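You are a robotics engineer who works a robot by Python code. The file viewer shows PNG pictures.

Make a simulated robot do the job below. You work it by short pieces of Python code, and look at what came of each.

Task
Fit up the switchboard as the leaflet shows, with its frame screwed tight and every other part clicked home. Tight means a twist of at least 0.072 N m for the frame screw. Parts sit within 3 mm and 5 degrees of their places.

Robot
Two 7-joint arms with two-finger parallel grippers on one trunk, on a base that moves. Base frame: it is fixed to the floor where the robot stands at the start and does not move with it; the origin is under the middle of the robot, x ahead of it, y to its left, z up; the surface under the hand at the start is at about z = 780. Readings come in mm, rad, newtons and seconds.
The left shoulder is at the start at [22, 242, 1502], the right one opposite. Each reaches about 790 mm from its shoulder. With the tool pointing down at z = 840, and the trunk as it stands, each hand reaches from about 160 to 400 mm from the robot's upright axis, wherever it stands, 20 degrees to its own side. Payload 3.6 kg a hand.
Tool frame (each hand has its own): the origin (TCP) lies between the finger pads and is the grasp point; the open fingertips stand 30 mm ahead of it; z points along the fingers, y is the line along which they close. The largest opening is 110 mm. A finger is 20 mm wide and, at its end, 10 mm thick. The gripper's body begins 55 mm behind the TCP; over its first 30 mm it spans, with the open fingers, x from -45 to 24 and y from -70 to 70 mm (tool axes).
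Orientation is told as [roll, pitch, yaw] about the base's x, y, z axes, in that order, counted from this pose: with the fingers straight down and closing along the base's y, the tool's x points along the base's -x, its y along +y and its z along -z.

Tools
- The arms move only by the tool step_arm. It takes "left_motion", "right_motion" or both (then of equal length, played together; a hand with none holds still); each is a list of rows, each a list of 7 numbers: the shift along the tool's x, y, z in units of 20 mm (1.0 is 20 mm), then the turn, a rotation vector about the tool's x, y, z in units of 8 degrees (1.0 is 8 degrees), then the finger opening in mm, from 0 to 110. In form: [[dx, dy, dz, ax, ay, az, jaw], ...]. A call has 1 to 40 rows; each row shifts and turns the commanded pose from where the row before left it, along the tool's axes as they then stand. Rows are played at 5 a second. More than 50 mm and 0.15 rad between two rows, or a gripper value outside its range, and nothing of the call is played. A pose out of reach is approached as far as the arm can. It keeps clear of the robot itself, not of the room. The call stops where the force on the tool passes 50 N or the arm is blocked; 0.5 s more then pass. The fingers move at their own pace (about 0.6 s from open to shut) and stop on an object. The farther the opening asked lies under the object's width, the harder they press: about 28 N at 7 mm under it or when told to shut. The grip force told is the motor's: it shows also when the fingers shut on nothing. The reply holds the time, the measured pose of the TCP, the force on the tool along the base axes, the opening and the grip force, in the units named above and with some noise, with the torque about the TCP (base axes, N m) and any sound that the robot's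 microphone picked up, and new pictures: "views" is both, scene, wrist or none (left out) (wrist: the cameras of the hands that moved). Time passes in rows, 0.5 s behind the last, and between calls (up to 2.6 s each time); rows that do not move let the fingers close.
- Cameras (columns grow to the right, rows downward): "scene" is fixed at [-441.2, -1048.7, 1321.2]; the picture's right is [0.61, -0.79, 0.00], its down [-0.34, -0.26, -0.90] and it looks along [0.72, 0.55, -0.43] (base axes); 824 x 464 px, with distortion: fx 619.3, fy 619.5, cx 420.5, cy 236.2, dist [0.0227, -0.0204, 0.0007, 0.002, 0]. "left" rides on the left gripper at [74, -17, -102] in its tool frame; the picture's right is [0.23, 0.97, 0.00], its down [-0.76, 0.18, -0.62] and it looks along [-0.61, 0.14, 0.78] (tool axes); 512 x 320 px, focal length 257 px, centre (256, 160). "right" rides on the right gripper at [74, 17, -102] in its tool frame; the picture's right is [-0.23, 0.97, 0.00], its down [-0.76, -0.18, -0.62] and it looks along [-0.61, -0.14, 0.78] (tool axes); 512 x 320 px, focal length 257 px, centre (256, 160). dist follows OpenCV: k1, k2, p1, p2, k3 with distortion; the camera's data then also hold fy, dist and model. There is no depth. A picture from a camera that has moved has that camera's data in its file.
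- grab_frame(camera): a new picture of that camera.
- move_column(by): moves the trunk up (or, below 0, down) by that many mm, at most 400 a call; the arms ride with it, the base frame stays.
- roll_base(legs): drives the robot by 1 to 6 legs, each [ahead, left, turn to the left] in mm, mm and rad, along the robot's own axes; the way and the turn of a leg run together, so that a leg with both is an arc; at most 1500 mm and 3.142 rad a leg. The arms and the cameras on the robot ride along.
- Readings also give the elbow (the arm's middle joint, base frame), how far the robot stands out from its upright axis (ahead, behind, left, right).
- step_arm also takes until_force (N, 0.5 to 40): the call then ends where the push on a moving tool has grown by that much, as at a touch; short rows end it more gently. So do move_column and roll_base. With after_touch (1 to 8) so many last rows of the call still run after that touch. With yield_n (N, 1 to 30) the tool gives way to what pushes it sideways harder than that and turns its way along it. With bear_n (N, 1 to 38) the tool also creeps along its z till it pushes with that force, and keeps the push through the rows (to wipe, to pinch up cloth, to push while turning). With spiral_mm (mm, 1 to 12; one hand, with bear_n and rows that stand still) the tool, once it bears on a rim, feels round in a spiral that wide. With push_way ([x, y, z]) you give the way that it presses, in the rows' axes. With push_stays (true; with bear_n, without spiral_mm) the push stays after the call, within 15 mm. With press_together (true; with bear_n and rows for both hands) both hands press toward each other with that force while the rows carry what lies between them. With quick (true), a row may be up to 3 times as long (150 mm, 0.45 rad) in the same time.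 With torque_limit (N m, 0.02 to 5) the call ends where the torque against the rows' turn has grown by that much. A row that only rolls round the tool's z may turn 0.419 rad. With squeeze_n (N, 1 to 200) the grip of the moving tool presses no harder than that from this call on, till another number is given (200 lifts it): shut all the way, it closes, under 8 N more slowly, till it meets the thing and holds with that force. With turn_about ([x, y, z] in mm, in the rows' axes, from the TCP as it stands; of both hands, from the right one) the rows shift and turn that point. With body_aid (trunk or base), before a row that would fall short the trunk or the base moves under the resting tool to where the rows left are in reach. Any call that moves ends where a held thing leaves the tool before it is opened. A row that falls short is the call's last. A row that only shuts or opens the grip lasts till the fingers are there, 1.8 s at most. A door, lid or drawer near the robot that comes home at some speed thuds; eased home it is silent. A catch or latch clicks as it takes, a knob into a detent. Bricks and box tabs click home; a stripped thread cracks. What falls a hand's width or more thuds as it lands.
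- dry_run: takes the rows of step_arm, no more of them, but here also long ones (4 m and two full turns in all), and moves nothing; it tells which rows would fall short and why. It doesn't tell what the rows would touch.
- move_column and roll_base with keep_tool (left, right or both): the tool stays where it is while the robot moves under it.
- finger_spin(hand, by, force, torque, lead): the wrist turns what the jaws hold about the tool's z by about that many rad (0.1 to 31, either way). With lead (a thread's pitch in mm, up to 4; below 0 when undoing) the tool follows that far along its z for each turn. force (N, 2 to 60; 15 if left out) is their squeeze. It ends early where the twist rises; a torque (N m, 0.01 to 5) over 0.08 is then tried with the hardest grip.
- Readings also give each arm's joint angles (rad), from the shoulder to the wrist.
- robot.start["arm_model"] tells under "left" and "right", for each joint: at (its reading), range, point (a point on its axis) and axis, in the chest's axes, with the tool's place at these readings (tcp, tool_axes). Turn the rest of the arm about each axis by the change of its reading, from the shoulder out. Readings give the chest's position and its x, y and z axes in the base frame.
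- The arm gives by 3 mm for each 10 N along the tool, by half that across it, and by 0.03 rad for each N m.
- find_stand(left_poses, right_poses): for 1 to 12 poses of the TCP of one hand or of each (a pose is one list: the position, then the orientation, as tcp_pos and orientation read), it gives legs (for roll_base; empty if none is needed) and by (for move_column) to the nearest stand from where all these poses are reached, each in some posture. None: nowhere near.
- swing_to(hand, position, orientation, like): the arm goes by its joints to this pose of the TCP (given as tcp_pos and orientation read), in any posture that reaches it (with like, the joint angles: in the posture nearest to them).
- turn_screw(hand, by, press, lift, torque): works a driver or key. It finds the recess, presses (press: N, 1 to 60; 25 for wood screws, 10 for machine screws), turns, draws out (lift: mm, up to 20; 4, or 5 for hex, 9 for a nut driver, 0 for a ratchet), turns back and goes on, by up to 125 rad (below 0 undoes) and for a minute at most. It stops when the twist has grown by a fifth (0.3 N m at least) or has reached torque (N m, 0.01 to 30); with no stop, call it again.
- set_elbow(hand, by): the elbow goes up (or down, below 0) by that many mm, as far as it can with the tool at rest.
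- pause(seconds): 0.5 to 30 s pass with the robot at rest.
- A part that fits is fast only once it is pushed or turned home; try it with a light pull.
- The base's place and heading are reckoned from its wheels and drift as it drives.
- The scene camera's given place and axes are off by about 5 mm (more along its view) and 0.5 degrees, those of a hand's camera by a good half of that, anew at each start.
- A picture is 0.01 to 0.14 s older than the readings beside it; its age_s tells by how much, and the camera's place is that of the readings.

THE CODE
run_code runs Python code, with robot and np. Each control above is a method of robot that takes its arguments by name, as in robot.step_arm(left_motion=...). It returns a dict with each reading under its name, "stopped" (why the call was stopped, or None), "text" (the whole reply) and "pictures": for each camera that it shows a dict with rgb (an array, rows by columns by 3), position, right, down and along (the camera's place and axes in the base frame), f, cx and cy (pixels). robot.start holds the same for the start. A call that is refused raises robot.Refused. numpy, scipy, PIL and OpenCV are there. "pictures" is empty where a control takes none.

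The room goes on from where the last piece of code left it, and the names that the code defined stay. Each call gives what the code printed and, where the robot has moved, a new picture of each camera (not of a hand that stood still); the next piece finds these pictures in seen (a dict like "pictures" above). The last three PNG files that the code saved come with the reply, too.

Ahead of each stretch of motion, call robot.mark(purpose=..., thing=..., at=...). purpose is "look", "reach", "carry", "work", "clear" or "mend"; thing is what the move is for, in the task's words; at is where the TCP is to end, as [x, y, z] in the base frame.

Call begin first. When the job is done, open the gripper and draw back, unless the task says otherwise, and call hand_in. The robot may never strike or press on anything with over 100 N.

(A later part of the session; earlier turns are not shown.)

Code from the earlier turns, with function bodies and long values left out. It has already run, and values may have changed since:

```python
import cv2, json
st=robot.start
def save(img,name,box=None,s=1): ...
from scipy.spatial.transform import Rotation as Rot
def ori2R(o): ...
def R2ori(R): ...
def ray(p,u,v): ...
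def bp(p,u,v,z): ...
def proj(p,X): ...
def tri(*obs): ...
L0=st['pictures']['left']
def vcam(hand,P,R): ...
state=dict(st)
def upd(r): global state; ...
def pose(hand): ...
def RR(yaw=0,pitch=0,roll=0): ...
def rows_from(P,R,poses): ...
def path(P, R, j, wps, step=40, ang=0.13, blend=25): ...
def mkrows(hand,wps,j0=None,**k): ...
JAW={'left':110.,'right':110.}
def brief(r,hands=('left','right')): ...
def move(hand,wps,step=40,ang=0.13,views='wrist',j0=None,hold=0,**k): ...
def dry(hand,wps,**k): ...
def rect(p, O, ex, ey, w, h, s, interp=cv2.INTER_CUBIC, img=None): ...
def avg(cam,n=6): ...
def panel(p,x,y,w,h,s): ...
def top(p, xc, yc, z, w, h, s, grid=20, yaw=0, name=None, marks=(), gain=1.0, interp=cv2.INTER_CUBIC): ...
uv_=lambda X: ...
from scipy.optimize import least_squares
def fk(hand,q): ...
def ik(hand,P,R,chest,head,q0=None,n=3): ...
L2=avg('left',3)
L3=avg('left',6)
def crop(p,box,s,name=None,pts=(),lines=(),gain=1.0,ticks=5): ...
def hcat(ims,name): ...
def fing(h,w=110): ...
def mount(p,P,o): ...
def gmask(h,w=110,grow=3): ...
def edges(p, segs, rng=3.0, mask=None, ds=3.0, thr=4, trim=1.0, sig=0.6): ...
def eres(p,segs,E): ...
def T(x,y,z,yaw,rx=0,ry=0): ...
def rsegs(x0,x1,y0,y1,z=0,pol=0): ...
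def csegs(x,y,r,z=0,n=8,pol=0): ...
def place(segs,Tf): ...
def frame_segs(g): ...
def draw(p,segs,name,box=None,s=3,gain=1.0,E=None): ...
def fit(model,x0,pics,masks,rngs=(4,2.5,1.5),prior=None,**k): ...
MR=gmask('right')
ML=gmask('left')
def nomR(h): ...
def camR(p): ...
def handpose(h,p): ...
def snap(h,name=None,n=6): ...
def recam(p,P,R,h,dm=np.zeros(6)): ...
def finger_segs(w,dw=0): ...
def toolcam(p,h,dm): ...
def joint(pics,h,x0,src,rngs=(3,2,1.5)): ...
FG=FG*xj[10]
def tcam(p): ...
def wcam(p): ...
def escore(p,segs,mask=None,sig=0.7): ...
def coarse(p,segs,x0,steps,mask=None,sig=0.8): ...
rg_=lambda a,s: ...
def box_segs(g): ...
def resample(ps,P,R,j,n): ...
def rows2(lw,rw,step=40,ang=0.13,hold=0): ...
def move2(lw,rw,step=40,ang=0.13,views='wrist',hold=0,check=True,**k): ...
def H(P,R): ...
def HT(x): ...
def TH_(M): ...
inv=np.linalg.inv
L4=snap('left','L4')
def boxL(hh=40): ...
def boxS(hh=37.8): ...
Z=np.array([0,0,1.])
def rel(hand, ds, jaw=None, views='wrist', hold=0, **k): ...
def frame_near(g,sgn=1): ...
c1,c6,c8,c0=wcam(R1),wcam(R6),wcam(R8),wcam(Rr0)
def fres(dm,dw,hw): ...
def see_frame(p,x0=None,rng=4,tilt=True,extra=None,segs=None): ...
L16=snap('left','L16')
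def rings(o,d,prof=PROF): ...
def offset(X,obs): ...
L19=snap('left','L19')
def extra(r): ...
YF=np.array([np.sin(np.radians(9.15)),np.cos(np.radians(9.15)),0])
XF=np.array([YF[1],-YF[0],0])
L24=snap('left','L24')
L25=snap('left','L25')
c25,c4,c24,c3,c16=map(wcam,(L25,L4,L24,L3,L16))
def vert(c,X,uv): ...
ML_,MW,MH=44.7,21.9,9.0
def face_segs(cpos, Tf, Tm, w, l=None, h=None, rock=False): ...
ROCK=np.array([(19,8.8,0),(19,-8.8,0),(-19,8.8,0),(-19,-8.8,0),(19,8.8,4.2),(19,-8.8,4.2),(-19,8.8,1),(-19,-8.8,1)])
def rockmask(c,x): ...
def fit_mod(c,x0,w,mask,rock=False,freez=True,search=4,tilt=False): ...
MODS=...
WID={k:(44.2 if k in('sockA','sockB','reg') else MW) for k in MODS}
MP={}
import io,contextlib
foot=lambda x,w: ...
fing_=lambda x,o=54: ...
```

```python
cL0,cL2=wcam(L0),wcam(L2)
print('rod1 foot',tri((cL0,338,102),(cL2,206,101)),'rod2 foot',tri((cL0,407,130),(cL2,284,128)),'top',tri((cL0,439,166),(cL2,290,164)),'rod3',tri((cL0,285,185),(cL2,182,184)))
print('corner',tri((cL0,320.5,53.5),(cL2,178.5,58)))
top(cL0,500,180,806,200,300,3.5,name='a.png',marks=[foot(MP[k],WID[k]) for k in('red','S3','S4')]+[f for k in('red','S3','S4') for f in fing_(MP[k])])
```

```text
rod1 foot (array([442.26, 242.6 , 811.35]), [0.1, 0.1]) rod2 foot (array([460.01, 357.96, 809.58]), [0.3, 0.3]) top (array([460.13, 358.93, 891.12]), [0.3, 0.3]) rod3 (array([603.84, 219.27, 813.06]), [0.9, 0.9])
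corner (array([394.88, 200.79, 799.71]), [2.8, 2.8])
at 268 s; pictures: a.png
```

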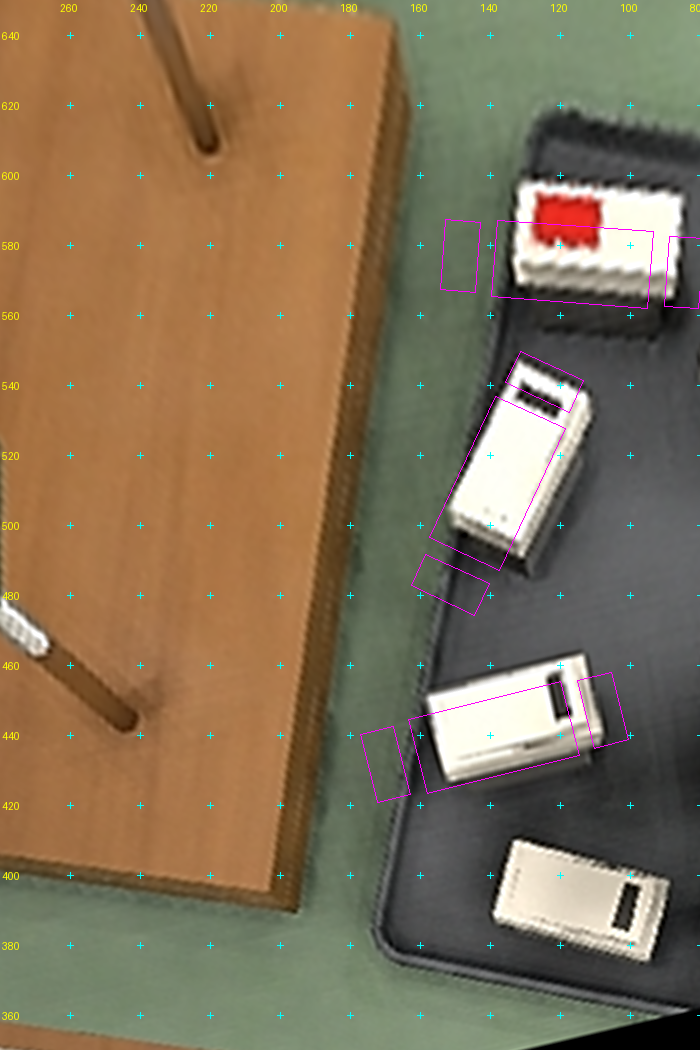

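```python
YAW={'left':-97.5,'right':80.8}
def cur_yaw(hand):
    y=np.degrees(state[hand+'_orientation'][2]);return y+360*np.round((YAW[hand]-y)/360)
def arc_poses(hand,P1,yaw1,jaw,h0,h1,vmax=42,wmax=7.6,jspan=(.15,.7),tspan=(.12,.92),via=None,tilt=(0,0)):
    # one flowing arc: leaves upward, comes in from above; turns and opens on the way
    P0,R0_=pose(hand);P1=np.array(P1,float);y0=cur_yaw(hand);o0=np.degrees(state[hand+'_orientation'][:2]);j0=JAW[hand]
    cp=np.array([P0,P0+Z*h0*.6,P0+Z*h0]+([] if via is None else [np.array(v,float) for v in via])+[P1+Z*h1,P1+Z*h1*.6,P1])
    t=np.linspace(0,1,600);n=len(cp)-1
    from math import comb
    C=sum(comb(n,i)*(t**i*(1-t)**(n-i))[:,None]*cp[i] for i in range(n+1))
    ss=lambda a,b:(lambda u:u*u*(3-2*u))(np.clip((t-a)/(b-a),0,1))
    w=ss(*tspan);Y=y0+(yaw1-y0)*w;J=j0+(jaw-j0)*ss(*jspan)
    dP=np.linalg.norm(np.diff(C,axis=0),axis=1);s=np.r_[0,np.cumsum(dP)];dist=np.minimum(s,s[-1]-s)[1:]
    v=np.minimum(vmax,9+dist*.6);cost=np.maximum(dP/v,np.abs(np.diff(Y))/wmax);cc=np.r_[0,np.cumsum(cost)]
    N=int(np.ceil(cc[-1]));ts=np.interp(np.arange(1,N+1)/N*cc[-1],cc,t);f=lambda a:np.interp(ts,t,a)
    return [[np.array([x,y,z]),RR(yy,o0[1]+(tilt[1]-o0[1])*ww,o0[0]+(tilt[0]-o0[0])*ww),j] for x,y,z,yy,ww,j in zip(f(C[:,0]),f(C[:,1]),f(C[:,2]),f(Y),f(w),f(J))]
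def arc(hand,P1,yaw1,jaw,h0,h1,check=None,go=True,**k):
    ps=arc_poses(hand,P1,yaw1,jaw,h0,h1,**k)
    if check: check(ps)
    rows=rows_from(*pose(hand),ps)
    if len(rows)<40: rows.append([0,0,0,0,0,0,rows[-1][6]])
    t=robot.dry_run(**{hand+'_motion':rows[:40]})['text']
    if 'every row is in reach' not in t: print(t);raise RuntimeError('reach')
    if not go: print(len(rows),'rows',t);return ps
    for i in range(0,len(rows),40): r=upd(robot.step_arm(**{hand+'_motion':rows[i:i+40]},views='none'))
    JAW[hand]=rows[-1][6];YAW[hand]=yaw1;brief(r,(hand,));print('elbow',r[hand+'_elbow'],'q',r[hand+'_joint angles']);return r
FL=np.array([384.7,-405.2,841.5,-9.2])
SLOT={k:(33.7,(3.5-i)*22.3) for i,k in enumerate(['t1','t2','t3','t4','t5','t6','t7','t8'])}
SLOT.update(b1=(-33.7,66.9),b2=(-33.7,33.45),b3=(-33.7,0),b4=(-33.7,-33.45),b5=(-33.7,-66.9))
PLACED={};ONTRAY=set(MP)
def obstacles(skip=None):
    o=[(foot(MP[k],WID[k]),814+(14 if k=='reg' else 5)) for k in ONTRAY if k!=skip]
    o.append((T(*FL)([(75,111,0),(-75,111,0),(-75,-111,0),(75,-111,0)]),FL[2]+4))
    for k,s in PLACED.items(): o.append((foot(np.r_[T(*FL)([*SLOT[s],0]),FL[3]],WID[k]),FL[2]+(23 if k=='reg' else 14)))
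    return o
def clearance(ps,low,rad,skip=None,ends=0):
    # least height of the lowest thing on the hand over what lies within rad of the TCP
    m=1e9
    for i,(P,R,j) in enumerate(ps):
        if i<ends or i>=len(ps)-ends: continue
        for poly,z in obstacles(skip):
            if -cv2.pointPolygonTest(poly[:,:2].astype(np.float32),(float(P[0]),float(P[1])),True)<rad: m=min(m,P[2]-low-z)
    return m
def wpose(p): return p['tcp'][0],handpose(p['hand'],p)[1]
def reach_mod(k,psi,thing,h0=50,h1=45,**kw):
    p=MP[k];robot.mark(purpose='reach',thing=thing,at=[float(p[0]),float(p[1]),837.5])
    def chk(ps): c=clearance(ps,30,42,ends=1);print('rows',len(ps),'clearance',round(c,1));assert c>2
    arc('left',[p[0],p[1],857],psi,55,h0,h1,check=chk,**kw)
    return look_mod(k)
def look_mod(k):
    global CUR
    L=snap('left');c=wcam(L);x,segs=fit_mod(c,MP[k],WID[k],gmask('left',L['w']+2,2),rock=k[0]=='S' or k=='blue',search=5)
    P,R=wpose(L);print(k,'seen',x,'from hand',x[:3]-P,'turn',((x[3]-90-np.degrees(R2ori(R)[2]))+180)%360-180)
    draw(c,place(segs,T(*x)),'a.png',(185,50,335,170),8,gain=1.2);CUR=dict(k=k,x=x,L=L);return x
reach_mod('holder',MP['holder'][3]-90,'fuse holder',h0=25,h1=30)
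```

```text
rows 10 clearance 19.2
left pos [512.2, -77.9, 857.9] ori [   0.11    0.29 -157.28] F [0.5, 0.2, 0.5] T [0.0, 0.03, -0.03] w 54.3 g 0.1
t 270.0 stopped None ["left joints allow a turn about the tool's z of: [1.745, -4.189]"]
elbow [277.2, 90.4, 1000.0] q [0.424, 0.799, -0.387, 1.913, 1.689, -2.265, -1.227]
n [39] median res 0.08
holder seen [509.62 -79.28 812.96 -66.75] from hand [ -2.58  -1.38 -44.94] turn 0.4544639006154796
at 270 s; pictures: scene, left, a.png
```

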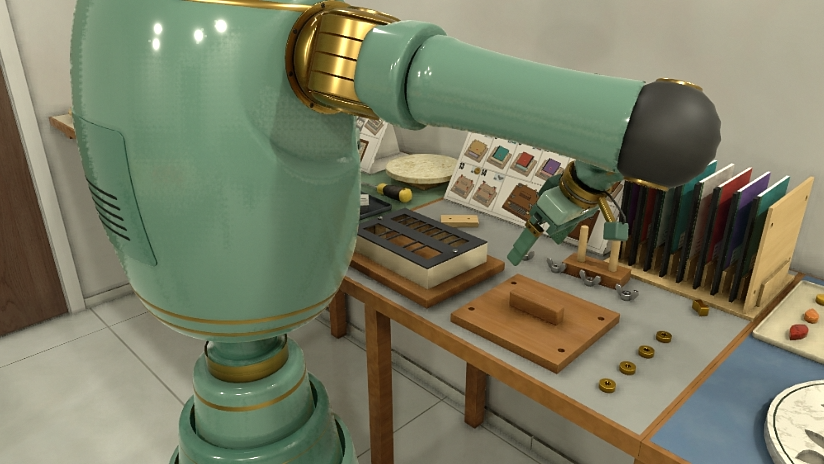

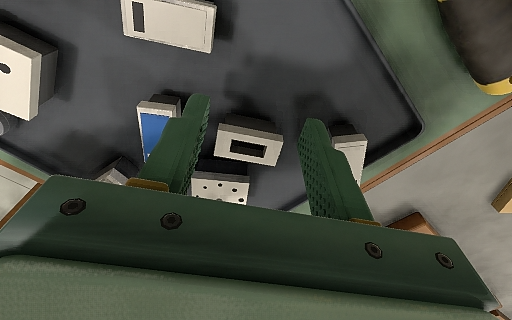

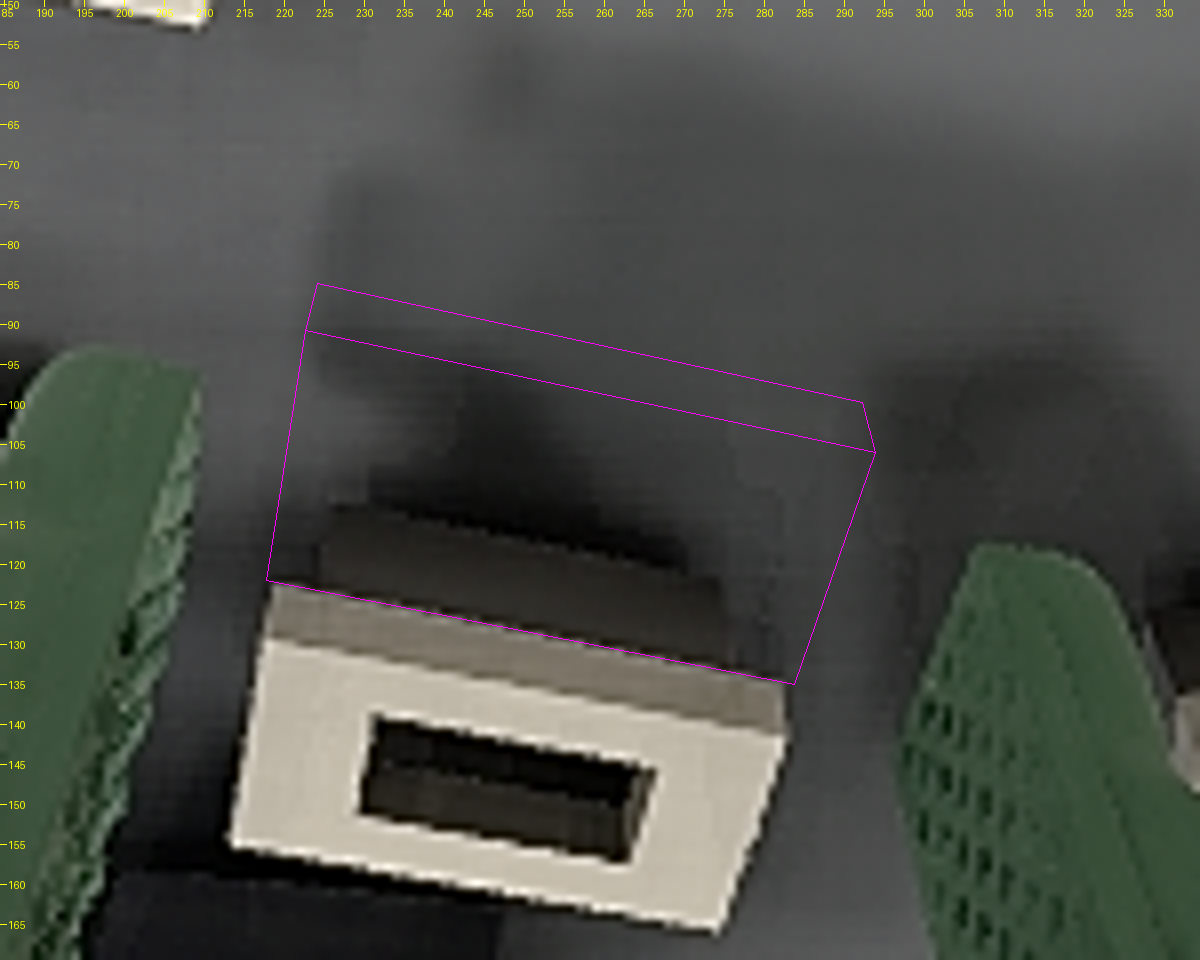

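```python
L=CUR['L'];c=wcam(L);print(L['position'],c['position'],handpose('left',L)[0],np.degrees(R2ori(handpose('left',L)[1])),state['robot x, y, heading'])
top(c,470,-50,814,300,260,4,name='a.png',marks=[foot(MP[k],WID[k]) for k in MP])
top(c25,530,-110,814,200,160,4,name='b.png',marks=[foot(MP[k],WID[k]) for k in MP])
```

```text
[571.4 -33.1 959.9] [573.38 -34.26 959.72] [510.16 -77.24 857.58] [  -0.02    0.25 -157.2 ] [45.4, -333.2, -0.176]
at 270 s; pictures: a.png, b.png
```

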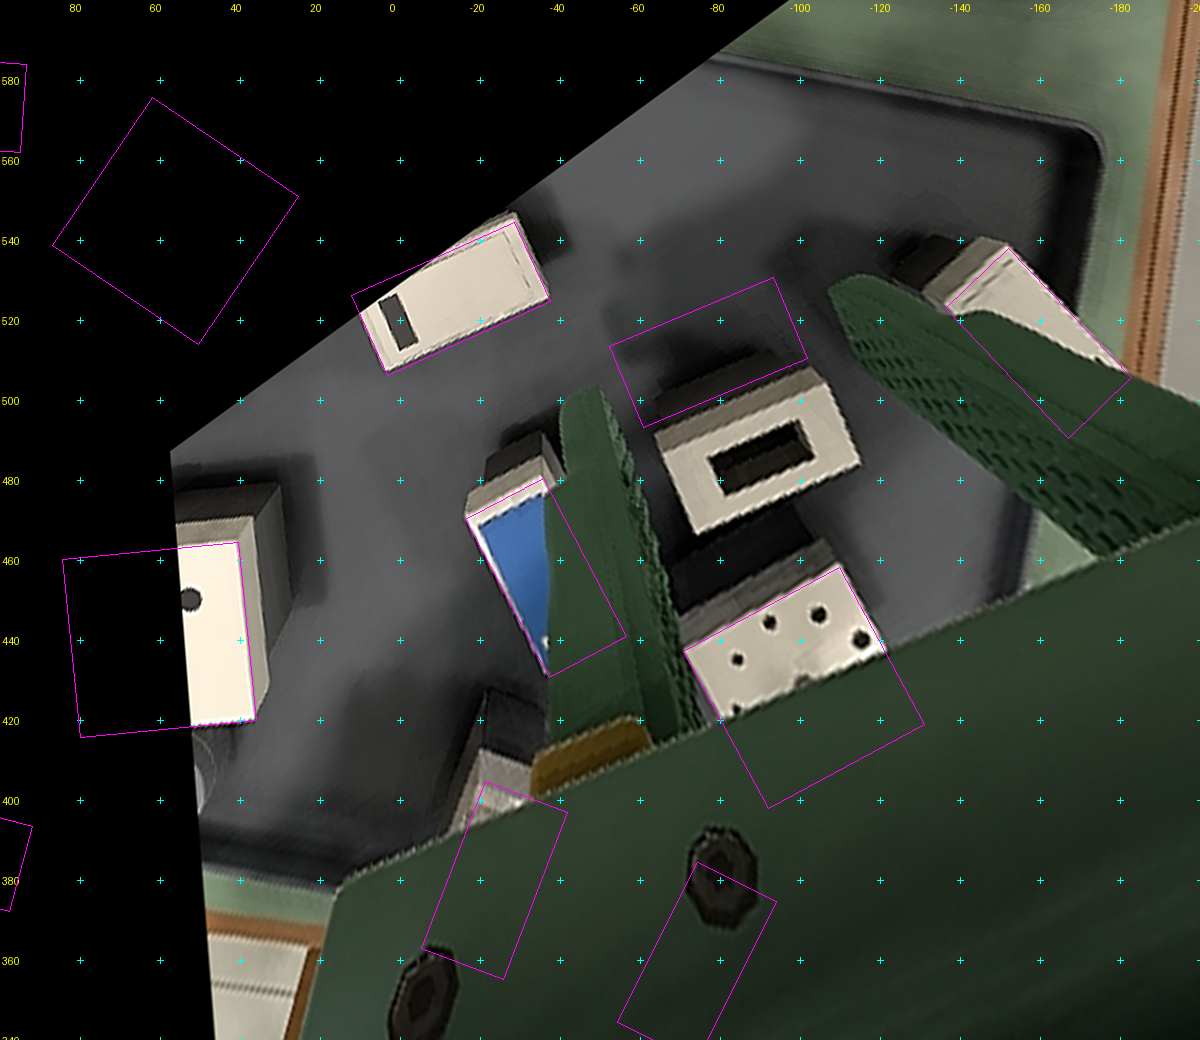

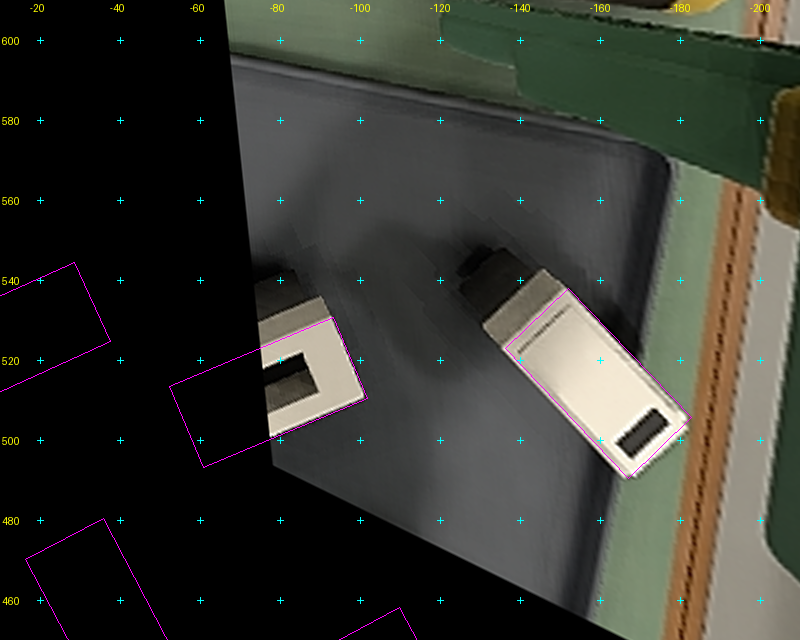

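```python
MP['holder']=np.array([486,-89.5,814,-67.]);x=look_mod('holder');MP['holder']=x.copy()
P,R=pose('left');d=x[:3]-P;d[2]=0
robot.mark(purpose='reach',thing='fuse holder',at=[float(x[0]),float(x[1]),837.5])
r=rel('left',[d*.3-Z*1,d*.4-Z*2,d*.3-Z*2],views='none',hold=1)
x=look_mod('holder');MP['holder']=x.copy()
```

```text
n [118] median res 0.07
holder seen [485.93 -89.97 815.   -66.58] from hand [-26.27 -12.07 -42.9 ] turn 0.6240413805824403
left pos [484.5, -90.2, 853.7] ori [   0.06    0.52 -156.93] F [0.4, 0.8, -0.7] T [-0.02, -0.01, 0.01] w 54.3 g 0.1
t 270.9 stopped None ["left joints allow a turn about the tool's z of: [1.92, -4.189]"]
n [116] median res 0.09
holder seen [484.86 -90.02 815.58 -66.54] from hand [  0.36   0.18 -38.12] turn 0.4468065743305658
at 271 s; pictures: scene, left, a.png
```

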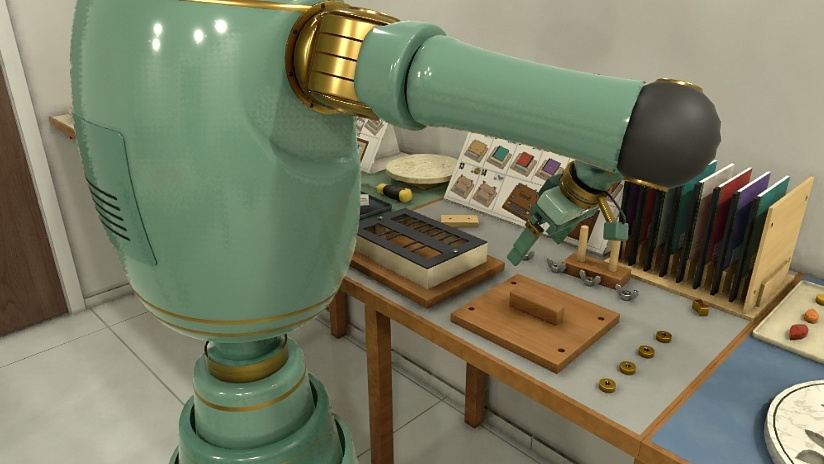

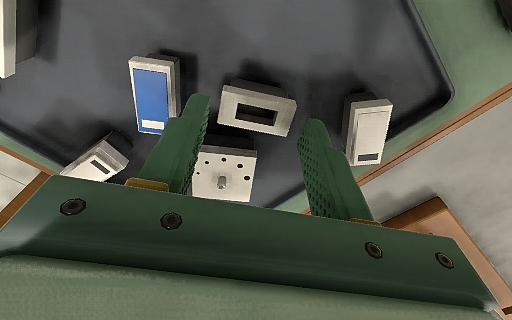

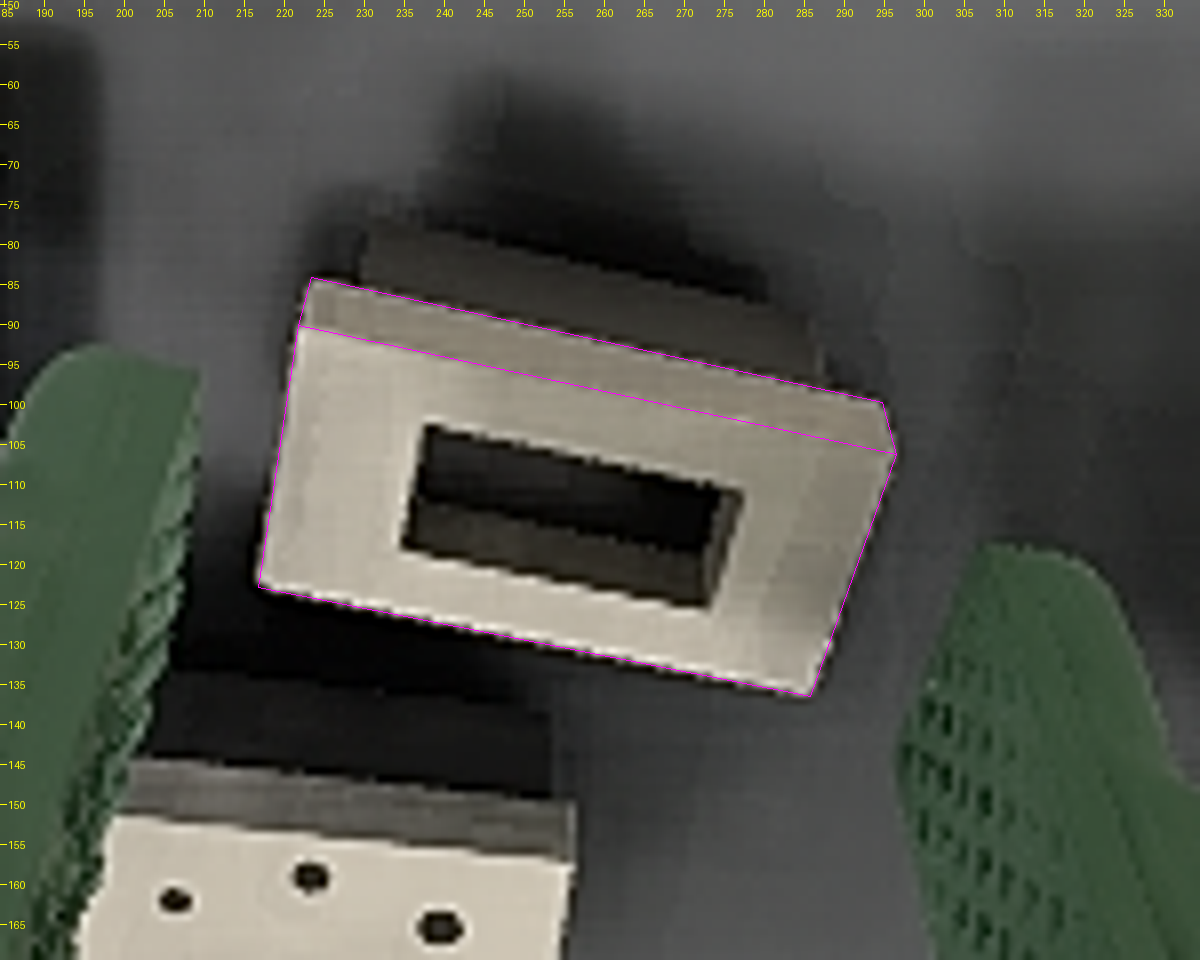

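```python
def relrot(hand,ds,dyaw=0,dtilt=(0,0),jaw=None,hold=0,**k):
    # shifts in base axes; a small turn is spread over the first row
    R=pose(hand)[1];j=JAW[hand] if jaw is None else jaw;rv=R.T@np.radians([dtilt[0],dtilt[1],dyaw]);Rn=R@Rot.from_rotvec(rv).as_matrix()
    rows=[[*map(float,(R if i==0 else Rn).T@np.array(d,float)/20),*map(float,rv/np.radians(8)*(i==0)),float(j)] for i,d in enumerate(ds)]+[[0,0,0,0,0,0,float(j)]]*hold
    r=upd(robot.step_arm(**{hand+'_motion':rows},views='none',**k));JAW[hand]=j;YAW[hand]+=dyaw;brief(r,(hand,));return r
def inhand(L,k,x0,freez=True):
    c=tcam(L);m=gmask('left',L['w']+1,1);x0=np.array(x0,float);segs=face_segs(c['position'],None,HT(x0),WID[k])
    if k[0]=='S' or k=='blue': m=m|rockmask(c,x0)
    # the ends lie against the pads: only the long edges and the upright corners count
    y=fit(lambda y,i:place(segs,T(y[0],0,x0[2],y[1],x0[4],x0[5])),x0[[0,3]],[c],[m],rngs=(2.5,1.5,1.2),ds=1.5,trim=1.2)
    return np.array([y[0],0,x0[2],y[1],x0[4],x0[5]]),segs
def grip_mod(depth=6.5):
    k,x,L=CUR['k'],CUR['x'],CUR['L'];P,R=wpose(L);d=x[:3]-P;dz=d[2]+30-depth;d[2]=0
    dy=((x[3]-90-np.degrees(R2ori(R)[2]))+180)%360-180
    assert np.linalg.norm(d)<6 and abs(dy)<5
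    r=relrot('left',[d+Z*dz*.25,Z*dz*.3,Z*dz*.27,Z*dz*.18],dy,jaw=54,until_force=4);assert not r['stopped']
    r=rel('left',[Z*0],jaw=0,squeeze_n=200,views='none');assert 41<r['left_grip_width']<47
    L2=snap('left');Rn=wpose(L2)[1]
    M=inv(H(x[:3]+Z*(30-depth),Rn))@HT(x);x0=TH_(M)
    xi,segs=inhand(L2,k,x0);print('in hand, expected',x0,'seen',xi)
    draw(tcam(L2),place(segs,T(*xi)),'a.png',(185,60,335,180),8,gain=1.3);CUR.update(ih=xi,Lg=L2);ONTRAY.discard(k)
grip_mod()
```

```text
left pos [485.1, -88.8, 838.7] ori [  -0.06    0.34 -156.93] F [-0.2, -0.5, 0.3] T [0.03, -0.02, -0.01] w 54.3 g 0.1
t 272.1 stopped None ["left joints allow a turn about the tool's z of: [1.745, -4.189]"]
left pos [484.9, -88.5, 838.5] ori [  -0.06    0.34 -156.53] F [0.2, -0.4, 1.0] T [0.0, -0.05, 0.0] w 43.9 g 27.8
t 273.0 stopped None ["left joints allow a turn about the tool's z of: [1.745, -4.189]"]
n [77] median res 0.14
in hand, expected [ -0.08   0.02  23.5   90.01 179.81   0.04] seen [ -0.91   0.    23.5   89.56 179.81   0.04]
at 273 s; pictures: scene, left, a.png
```

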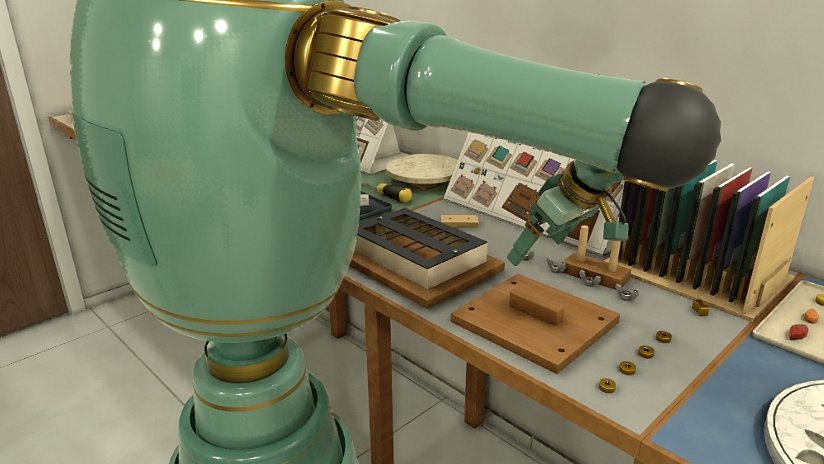

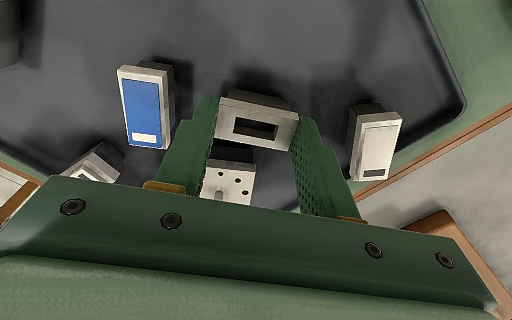

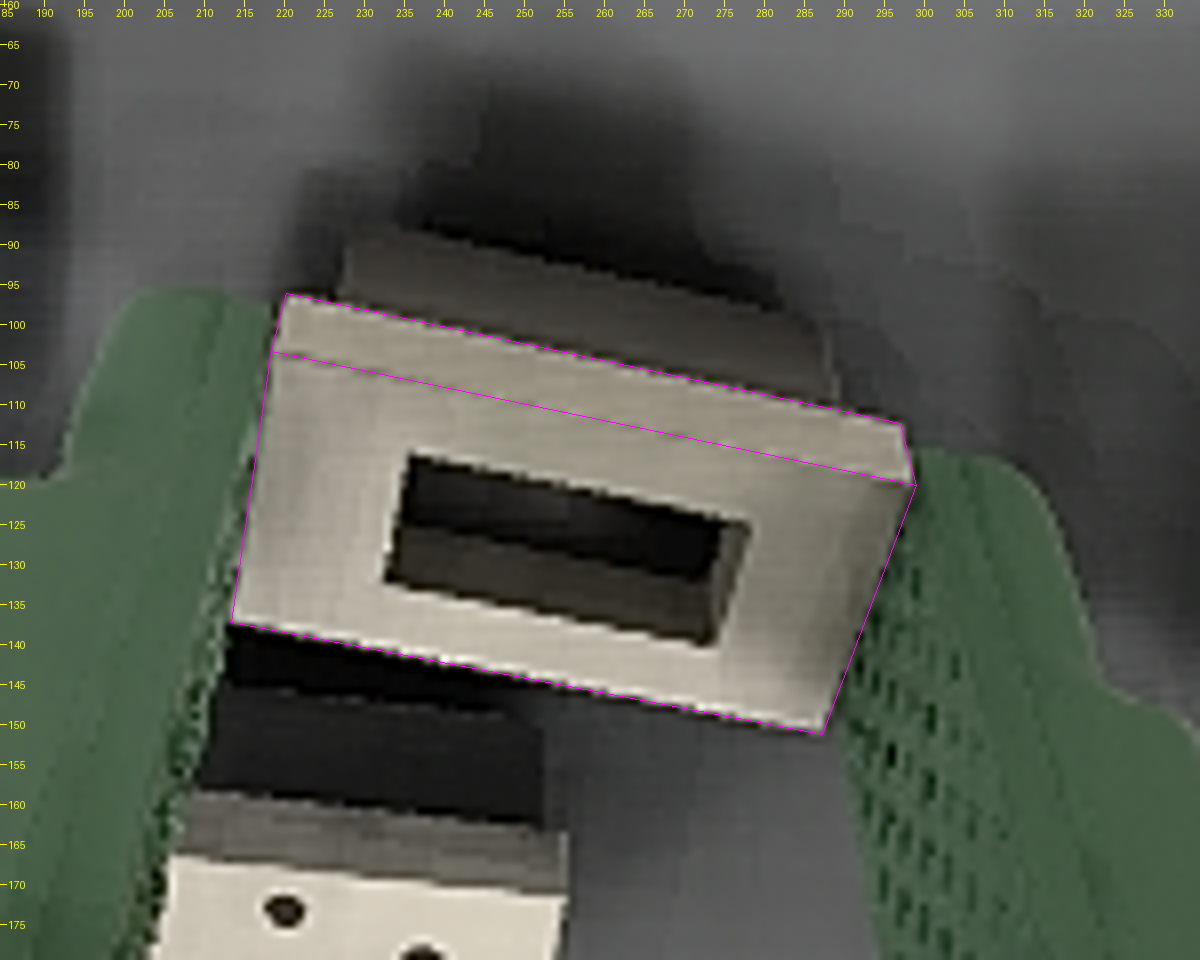

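```python
def hullmask(c,pts,m,grow=2):
    t=np.zeros(m.shape,np.uint8);X=np.array(pts,float)
    if ((X-c['position'])@c['along']).min()<15: return m
    cv2.fillConvexPoly(t,cv2.convexHull(np.round(proj(c,X)).astype(np.int32)),1)
    return m|(cv2.dilate(t,np.ones((2*grow+1,)*2,np.uint8))>0)
def modpts(w,top=4.5,bot=-9,inset=0): return np.array([(sx*(ML_/2-inset),sy*(w/2-inset),z) for sx in(-1,1) for sy in(-1,1) for z in(top,bot)])
def inhand_full(L,k,x0):
    c=tcam(L);m=gmask('left',L['w']+6,0);x0=np.array(x0,float);segs=face_segs(c['position'],None,HT(x0),WID[k])
    if k[0]=='S' or k=='blue': m=m|rockmask(c,x0)
    y=fit(lambda y,i:place(segs,T(*y,x0[4],x0[5])),x0[:4],[c],[m],rngs=(2,1.5,1.2),ds=1.5,trim=1.2,prior=lambda y:np.array([(y[2]-x0[2])*.5]))
    return np.r_[y,x0[4:]],segs
def look_slot():
    k,s=CUR['k'],CUR['slot'];L=snap('left');c=wcam(L);P,R=wpose(L)
    ih,segs=inhand_full(L,k,CUR['ih']);Mw=H(P,R)@HT(ih);xm=TH_(Mw)
    m=hullmask(c,T(*xm)(np.r_[modpts(WID[k],14 if k=='reg' else 4.5),modpts(WID[k],-9,-31,1)]),np.zeros((320,512),bool))
    for kk,ss in PLACED.items(): m=hullmask(c,T(*T(*FL)([*SLOT[ss],9]),FL[3])(modpts(WID[kk])),m,4)
    x,_=see_frame(L,FL,rng=3,extra=m,tilt=False)
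    tgt=T(*x)([*SLOT[s],0]);bot=T(*xm)([0,0,-22]);d=tgt-bot;dy=((x[3]-xm[3])+90)%180-90
    print('in hand',ih,'\nframe',x,'tilt of module',xm[4:],'\nwindow from body: across',round(d@XF,2),'along',round(d@YF,2),'top over frame',round(xm[2]-x[2],1),'turn',round(dy,2))
    draw(c,place(frame_segs(FG),T(*x))+place(segs,T(*xm)),'a.png',(130,0,400,200),5,gain=1.3)
    CUR.update(d=d,dy=dy,hgt=xm[2]-x[2],ih2=ih,xm=xm,xf=x,Ls=L)
def carry_mod(slot,thing,gap=15,h0=75,h1=35,**kw):
    k=CUR['k'];CUR['slot']=slot;ih=CUR['ih'];psi=FL[3]-90;Rt=RR(psi)
    G=T(*FL)([*SLOT[slot],31+gap])-Rt@ih[:3]
    robot.mark(purpose='carry',thing=thing,at=[float(v) for v in G-Z*(22+gap)])
    def chk(ps):
        P0=pose('left')[0]
        far=[p for p in ps if np.linalg.norm((p[0]-P0)[:2])>5 and np.linalg.norm((p[0]-G)[:2])>2]
        c=clearance(far,23.5+31,(ML_/2+12));print('rows',len(ps),'clearance',round(c,1));assert c>1
    arc('left',G,psi,0,h0,h1,check=chk,tspan=(.2,.92),**kw);look_slot()
print(inhand_full(CUR['Lg'],'holder',CUR['ih'])[0])
carry_mod('t2','fuse holder',gap=7,h0=95,h1=35)
```

```text
n [105] median res 0.1
[ -1.36   0.11  24.33  89.55 179.81   0.04]
rows 12 clearance 13.9
left pos [426.5, -354.8, 903.9] ori [ -0.52  -0.34 -99.58] F [0.0, -0.9, 0.2] T [0.0, 0.02, -0.02] w 44.0 g 27.8
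t 275.8 stopped None ["left joints allow a turn about the tool's z of: [3.84, -2.443]"]
elbow [407.2, -70.3, 1031.0] q [1.044, 0.344, -1.232, 1.943, 1.887, -2.335, 0.714]
n [118] median res 0.09
n [494] median res 0.24
in hand [ -1.48   0.12  24.5   89.49 179.81   0.04] 
frame [ 384.58 -404.67  841.77   -9.07] tilt of module [-0.39  0.47] 
window from body: across 0.45 along 1.61 top over frame 37.6 turn -0.08
at 276 s; pictures: scene, left, a.png
```

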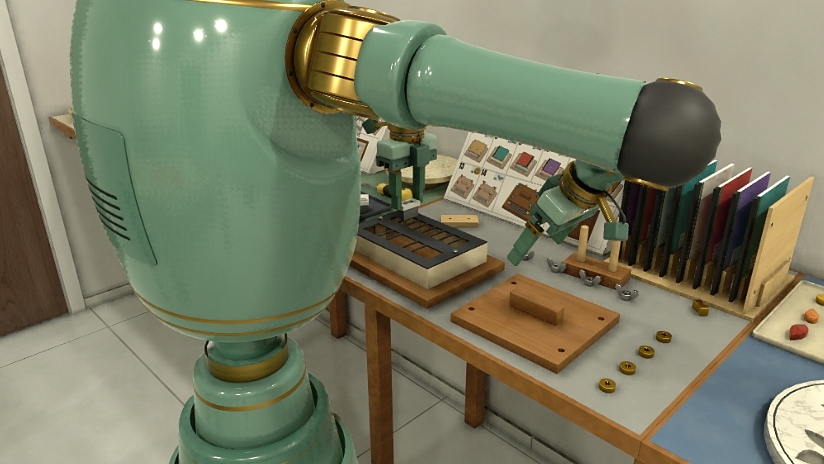

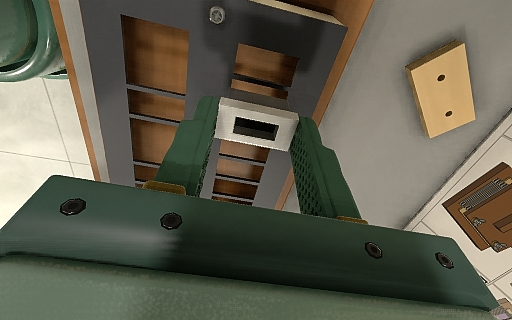

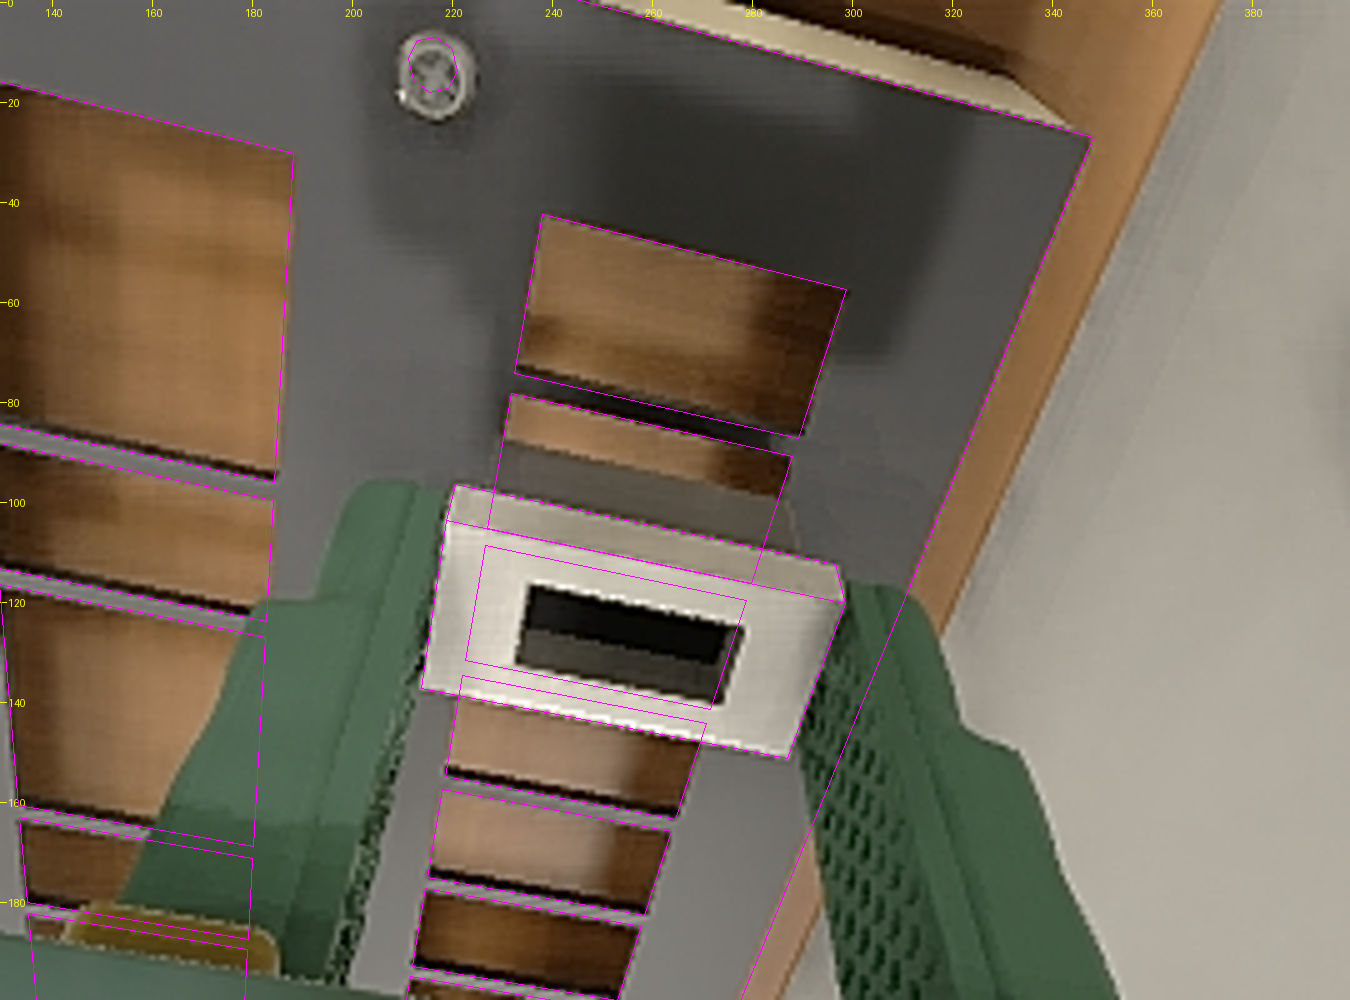

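```python
robot.mark(purpose='work',thing='fuse holder',at=[427,-353,875])
d=CUR['d'].copy();d[2]=0;h=CUR['hgt']-9
r=relrot('left',[d-Z*2]+[-Z*(h-2-6)/6]*6+[-Z*1.5]*4,CUR['dy'],until_force=5)
def status():
    k=CUR['k'];L=snap('left');c=wcam(L);P,R=wpose(L)
    with contextlib.redirect_stdout(io.StringIO()):
        ih,segs=inhand_full(L,k,CUR['ih2']);xm=TH_(H(P,R)@HT(ih))
        m=hullmask(c,T(*xm)(np.r_[modpts(WID[k],14 if k=='reg' else 4.5),modpts(WID[k],-9,-max(9.1,xm[2]-FL[2]),1)]),np.zeros((320,512),bool),3)
        for kk,ss in PLACED.items(): m=hullmask(c,T(*T(*FL)([*SLOT[ss],9]),FL[3])(modpts(WID[kk])),m,4)
        x,_=see_frame(L,FL,rng=3,extra=m,tilt=False)
    d=T(*x)([*SLOT[CUR['slot']],0])-xm[:3]
    print('in hand',ih[:4],'frame',x,'window from face: across',round(d@XF,2),'along',round(d@YF,2),'top over frame',round(xm[2]-x[2],1))
    Rp=snap('right');S=avg('scene',4);q=proj(wcam(Rp),xm[:3])[0].astype(int);qs=proj(S,xm[:3]+[-17,-5,-3])[0].astype(int)
    hcat([draw(c,place(frame_segs(FG),T(*x)),None,(195,50,325,170),5,gain=1.3),crop(Rp,(int(q[0])-25,int(q[1])-25,int(q[0])+25,int(q[1])+20),10,gain=1.3),crop(S,(int(qs[0])-25,int(qs[1])-20,int(qs[0])+25,int(qs[1])+25),9,gain=1.2)],'a.png')
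    CUR.update(d=d,hgt=xm[2]-x[2])
status()
```

```text
left pos [428.0, -353.6, 875.2] ori [ -0.06   0.06 -99.35] F [-0.5, -0.4, 0.1] T [0.01, -0.03, -0.01] w 44.0 g 27.8
t 278.3 stopped None ["left joints allow a turn about the tool's z of: [3.84, -2.443]"]
in hand [-1.42  0.12 24.47 89.51] frame [ 385.46 -404.19  841.53   -9.  ] window from face: across -0.46 along 0.55 top over frame 9.2
at 278 s; pictures: scene, left, a.png
```

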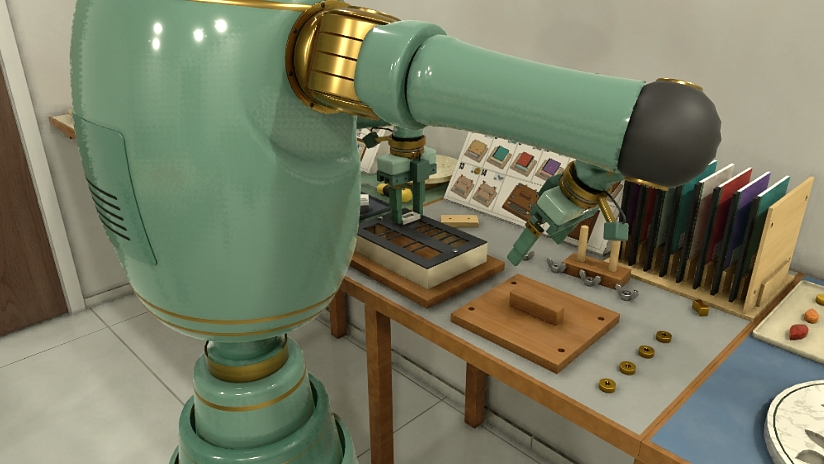

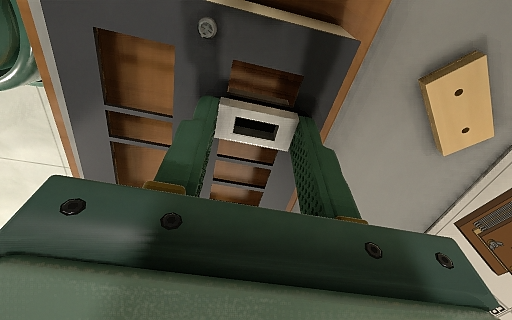

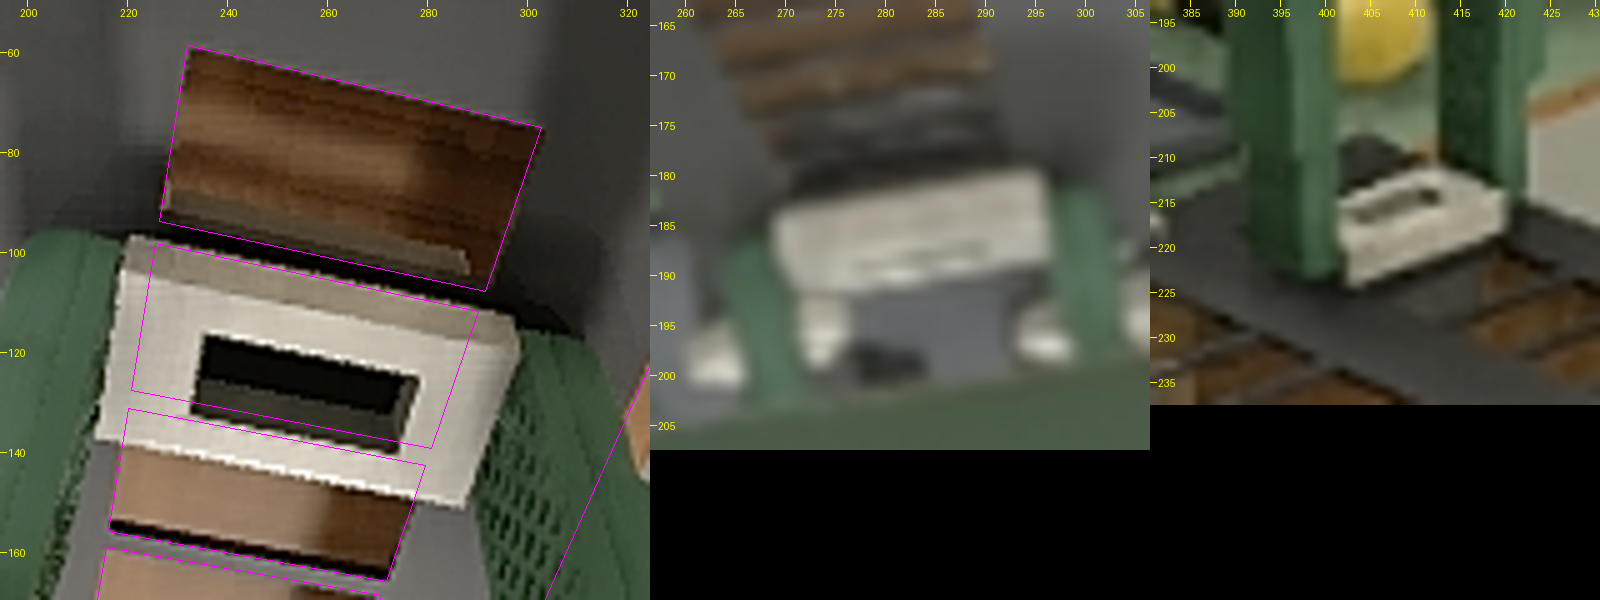

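```python
r=rel('left',[-Z*1.0]*9,until_force=20,views='none');print(r['text'].split('\n')[-3:])
status()
```

```text
left pos [427.6, -355.0, 873.2] ori [  0.06   0.17 -99.41] F [-0.8, 2.4, 17.3] T [0.12, 0.03, 0.03] w 44.0 g 27.4
t 280.3 stopped None ["left joints allow a turn about the tool's z of: [3.665, -2.443]", 'heard: snap']
['chest position: [88.0, -344.3, 1210.1]', 'chest axes: [[0.9771, -0.1705, -0.1271], [0.1719, 0.9851, 0.0002], [0.1251, -0.0221, 0.9919]]', 'heard: snap']
in hand [-1.41  0.1  24.48 89.51] frame [ 385.12 -405.2   841.26   -8.92] window from face: across -0.53 along 0.94 top over frame 7.5
at 280 s; pictures: scene, a.png
```

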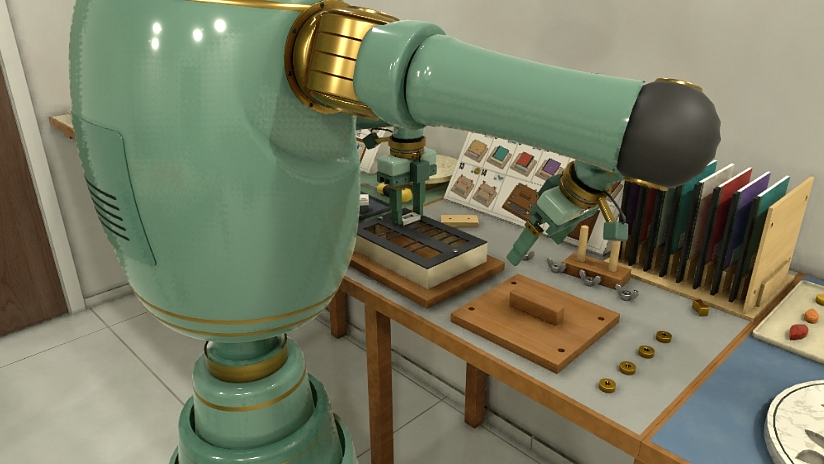

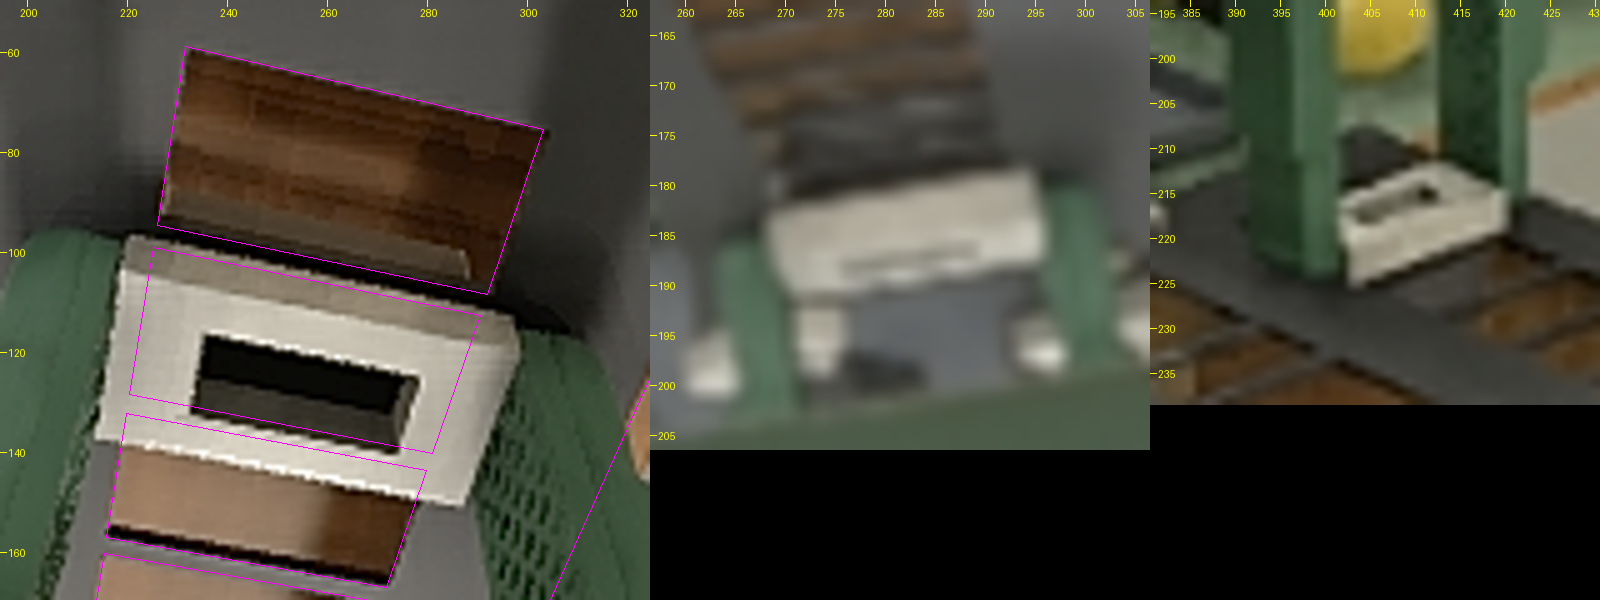

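```python
ML_,MW=44.2,21.7
WID={k:(43.9 if k in('sockA','sockB','reg') else MW) for k in MODS}
for k in MP: MP[k][2]=815.5
def release(thing,f):
    P,R=pose('left');robot.mark(purpose='clear',thing=thing,at=[float(v) for v in P+Z*30])
    up_=max(0,f*.33-.5)
    rows=[[0,0,-up_/20,0,0,0,0],[0,0,0,0,0,0,0],[0,0,0,0,0,0,54],[0,0,0,0,0,0,54]]
    r=upd(robot.step_arm(left_motion=rows,views='none'));JAW['left']=54;brief(r,('left',));assert r['left_grip_width']>50
    PLACED[CUR['k']]=CUR['slot']
release('fuse holder',17.3)
x=reach_mod('red',MP['red'][3]-90,'red indicator',h0=60,h1=45)
```

```text
left pos [428.2, -353.6, 872.2] ori [ -0.23  -0.23 -99.41] F [-0.3, 0.0, 0.2] T [-0.01, -0.01, 0.01] w 54.0 g 0.0
t 281.6 stopped None ["left joints allow a turn about the tool's z of: [3.665, -2.443]"]
rows 16 clearance 12.4
left pos [574.2, 116.7, 855.7] ori [-0.17  0.11 -4.3 ] F [0.2, -0.4, -0.9] T [-0.02, 0.01, -0.01] w 54.0 g 0.0
t 285.1 stopped None ["left joints allow a turn about the tool's z of: [3.665, -2.269]"]
elbow [296.3, 151.8, 1105.2] q [0.728, 1.182, -0.754, 1.351, 1.789, -1.667, 0.654]
n [113] median res 0.2
red seen [573.55 117.96 816.63  85.41] from hand [ -0.65   1.26 -39.07] turn -0.4443179276203466
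at 285 s; pictures: scene, left, a.png
```

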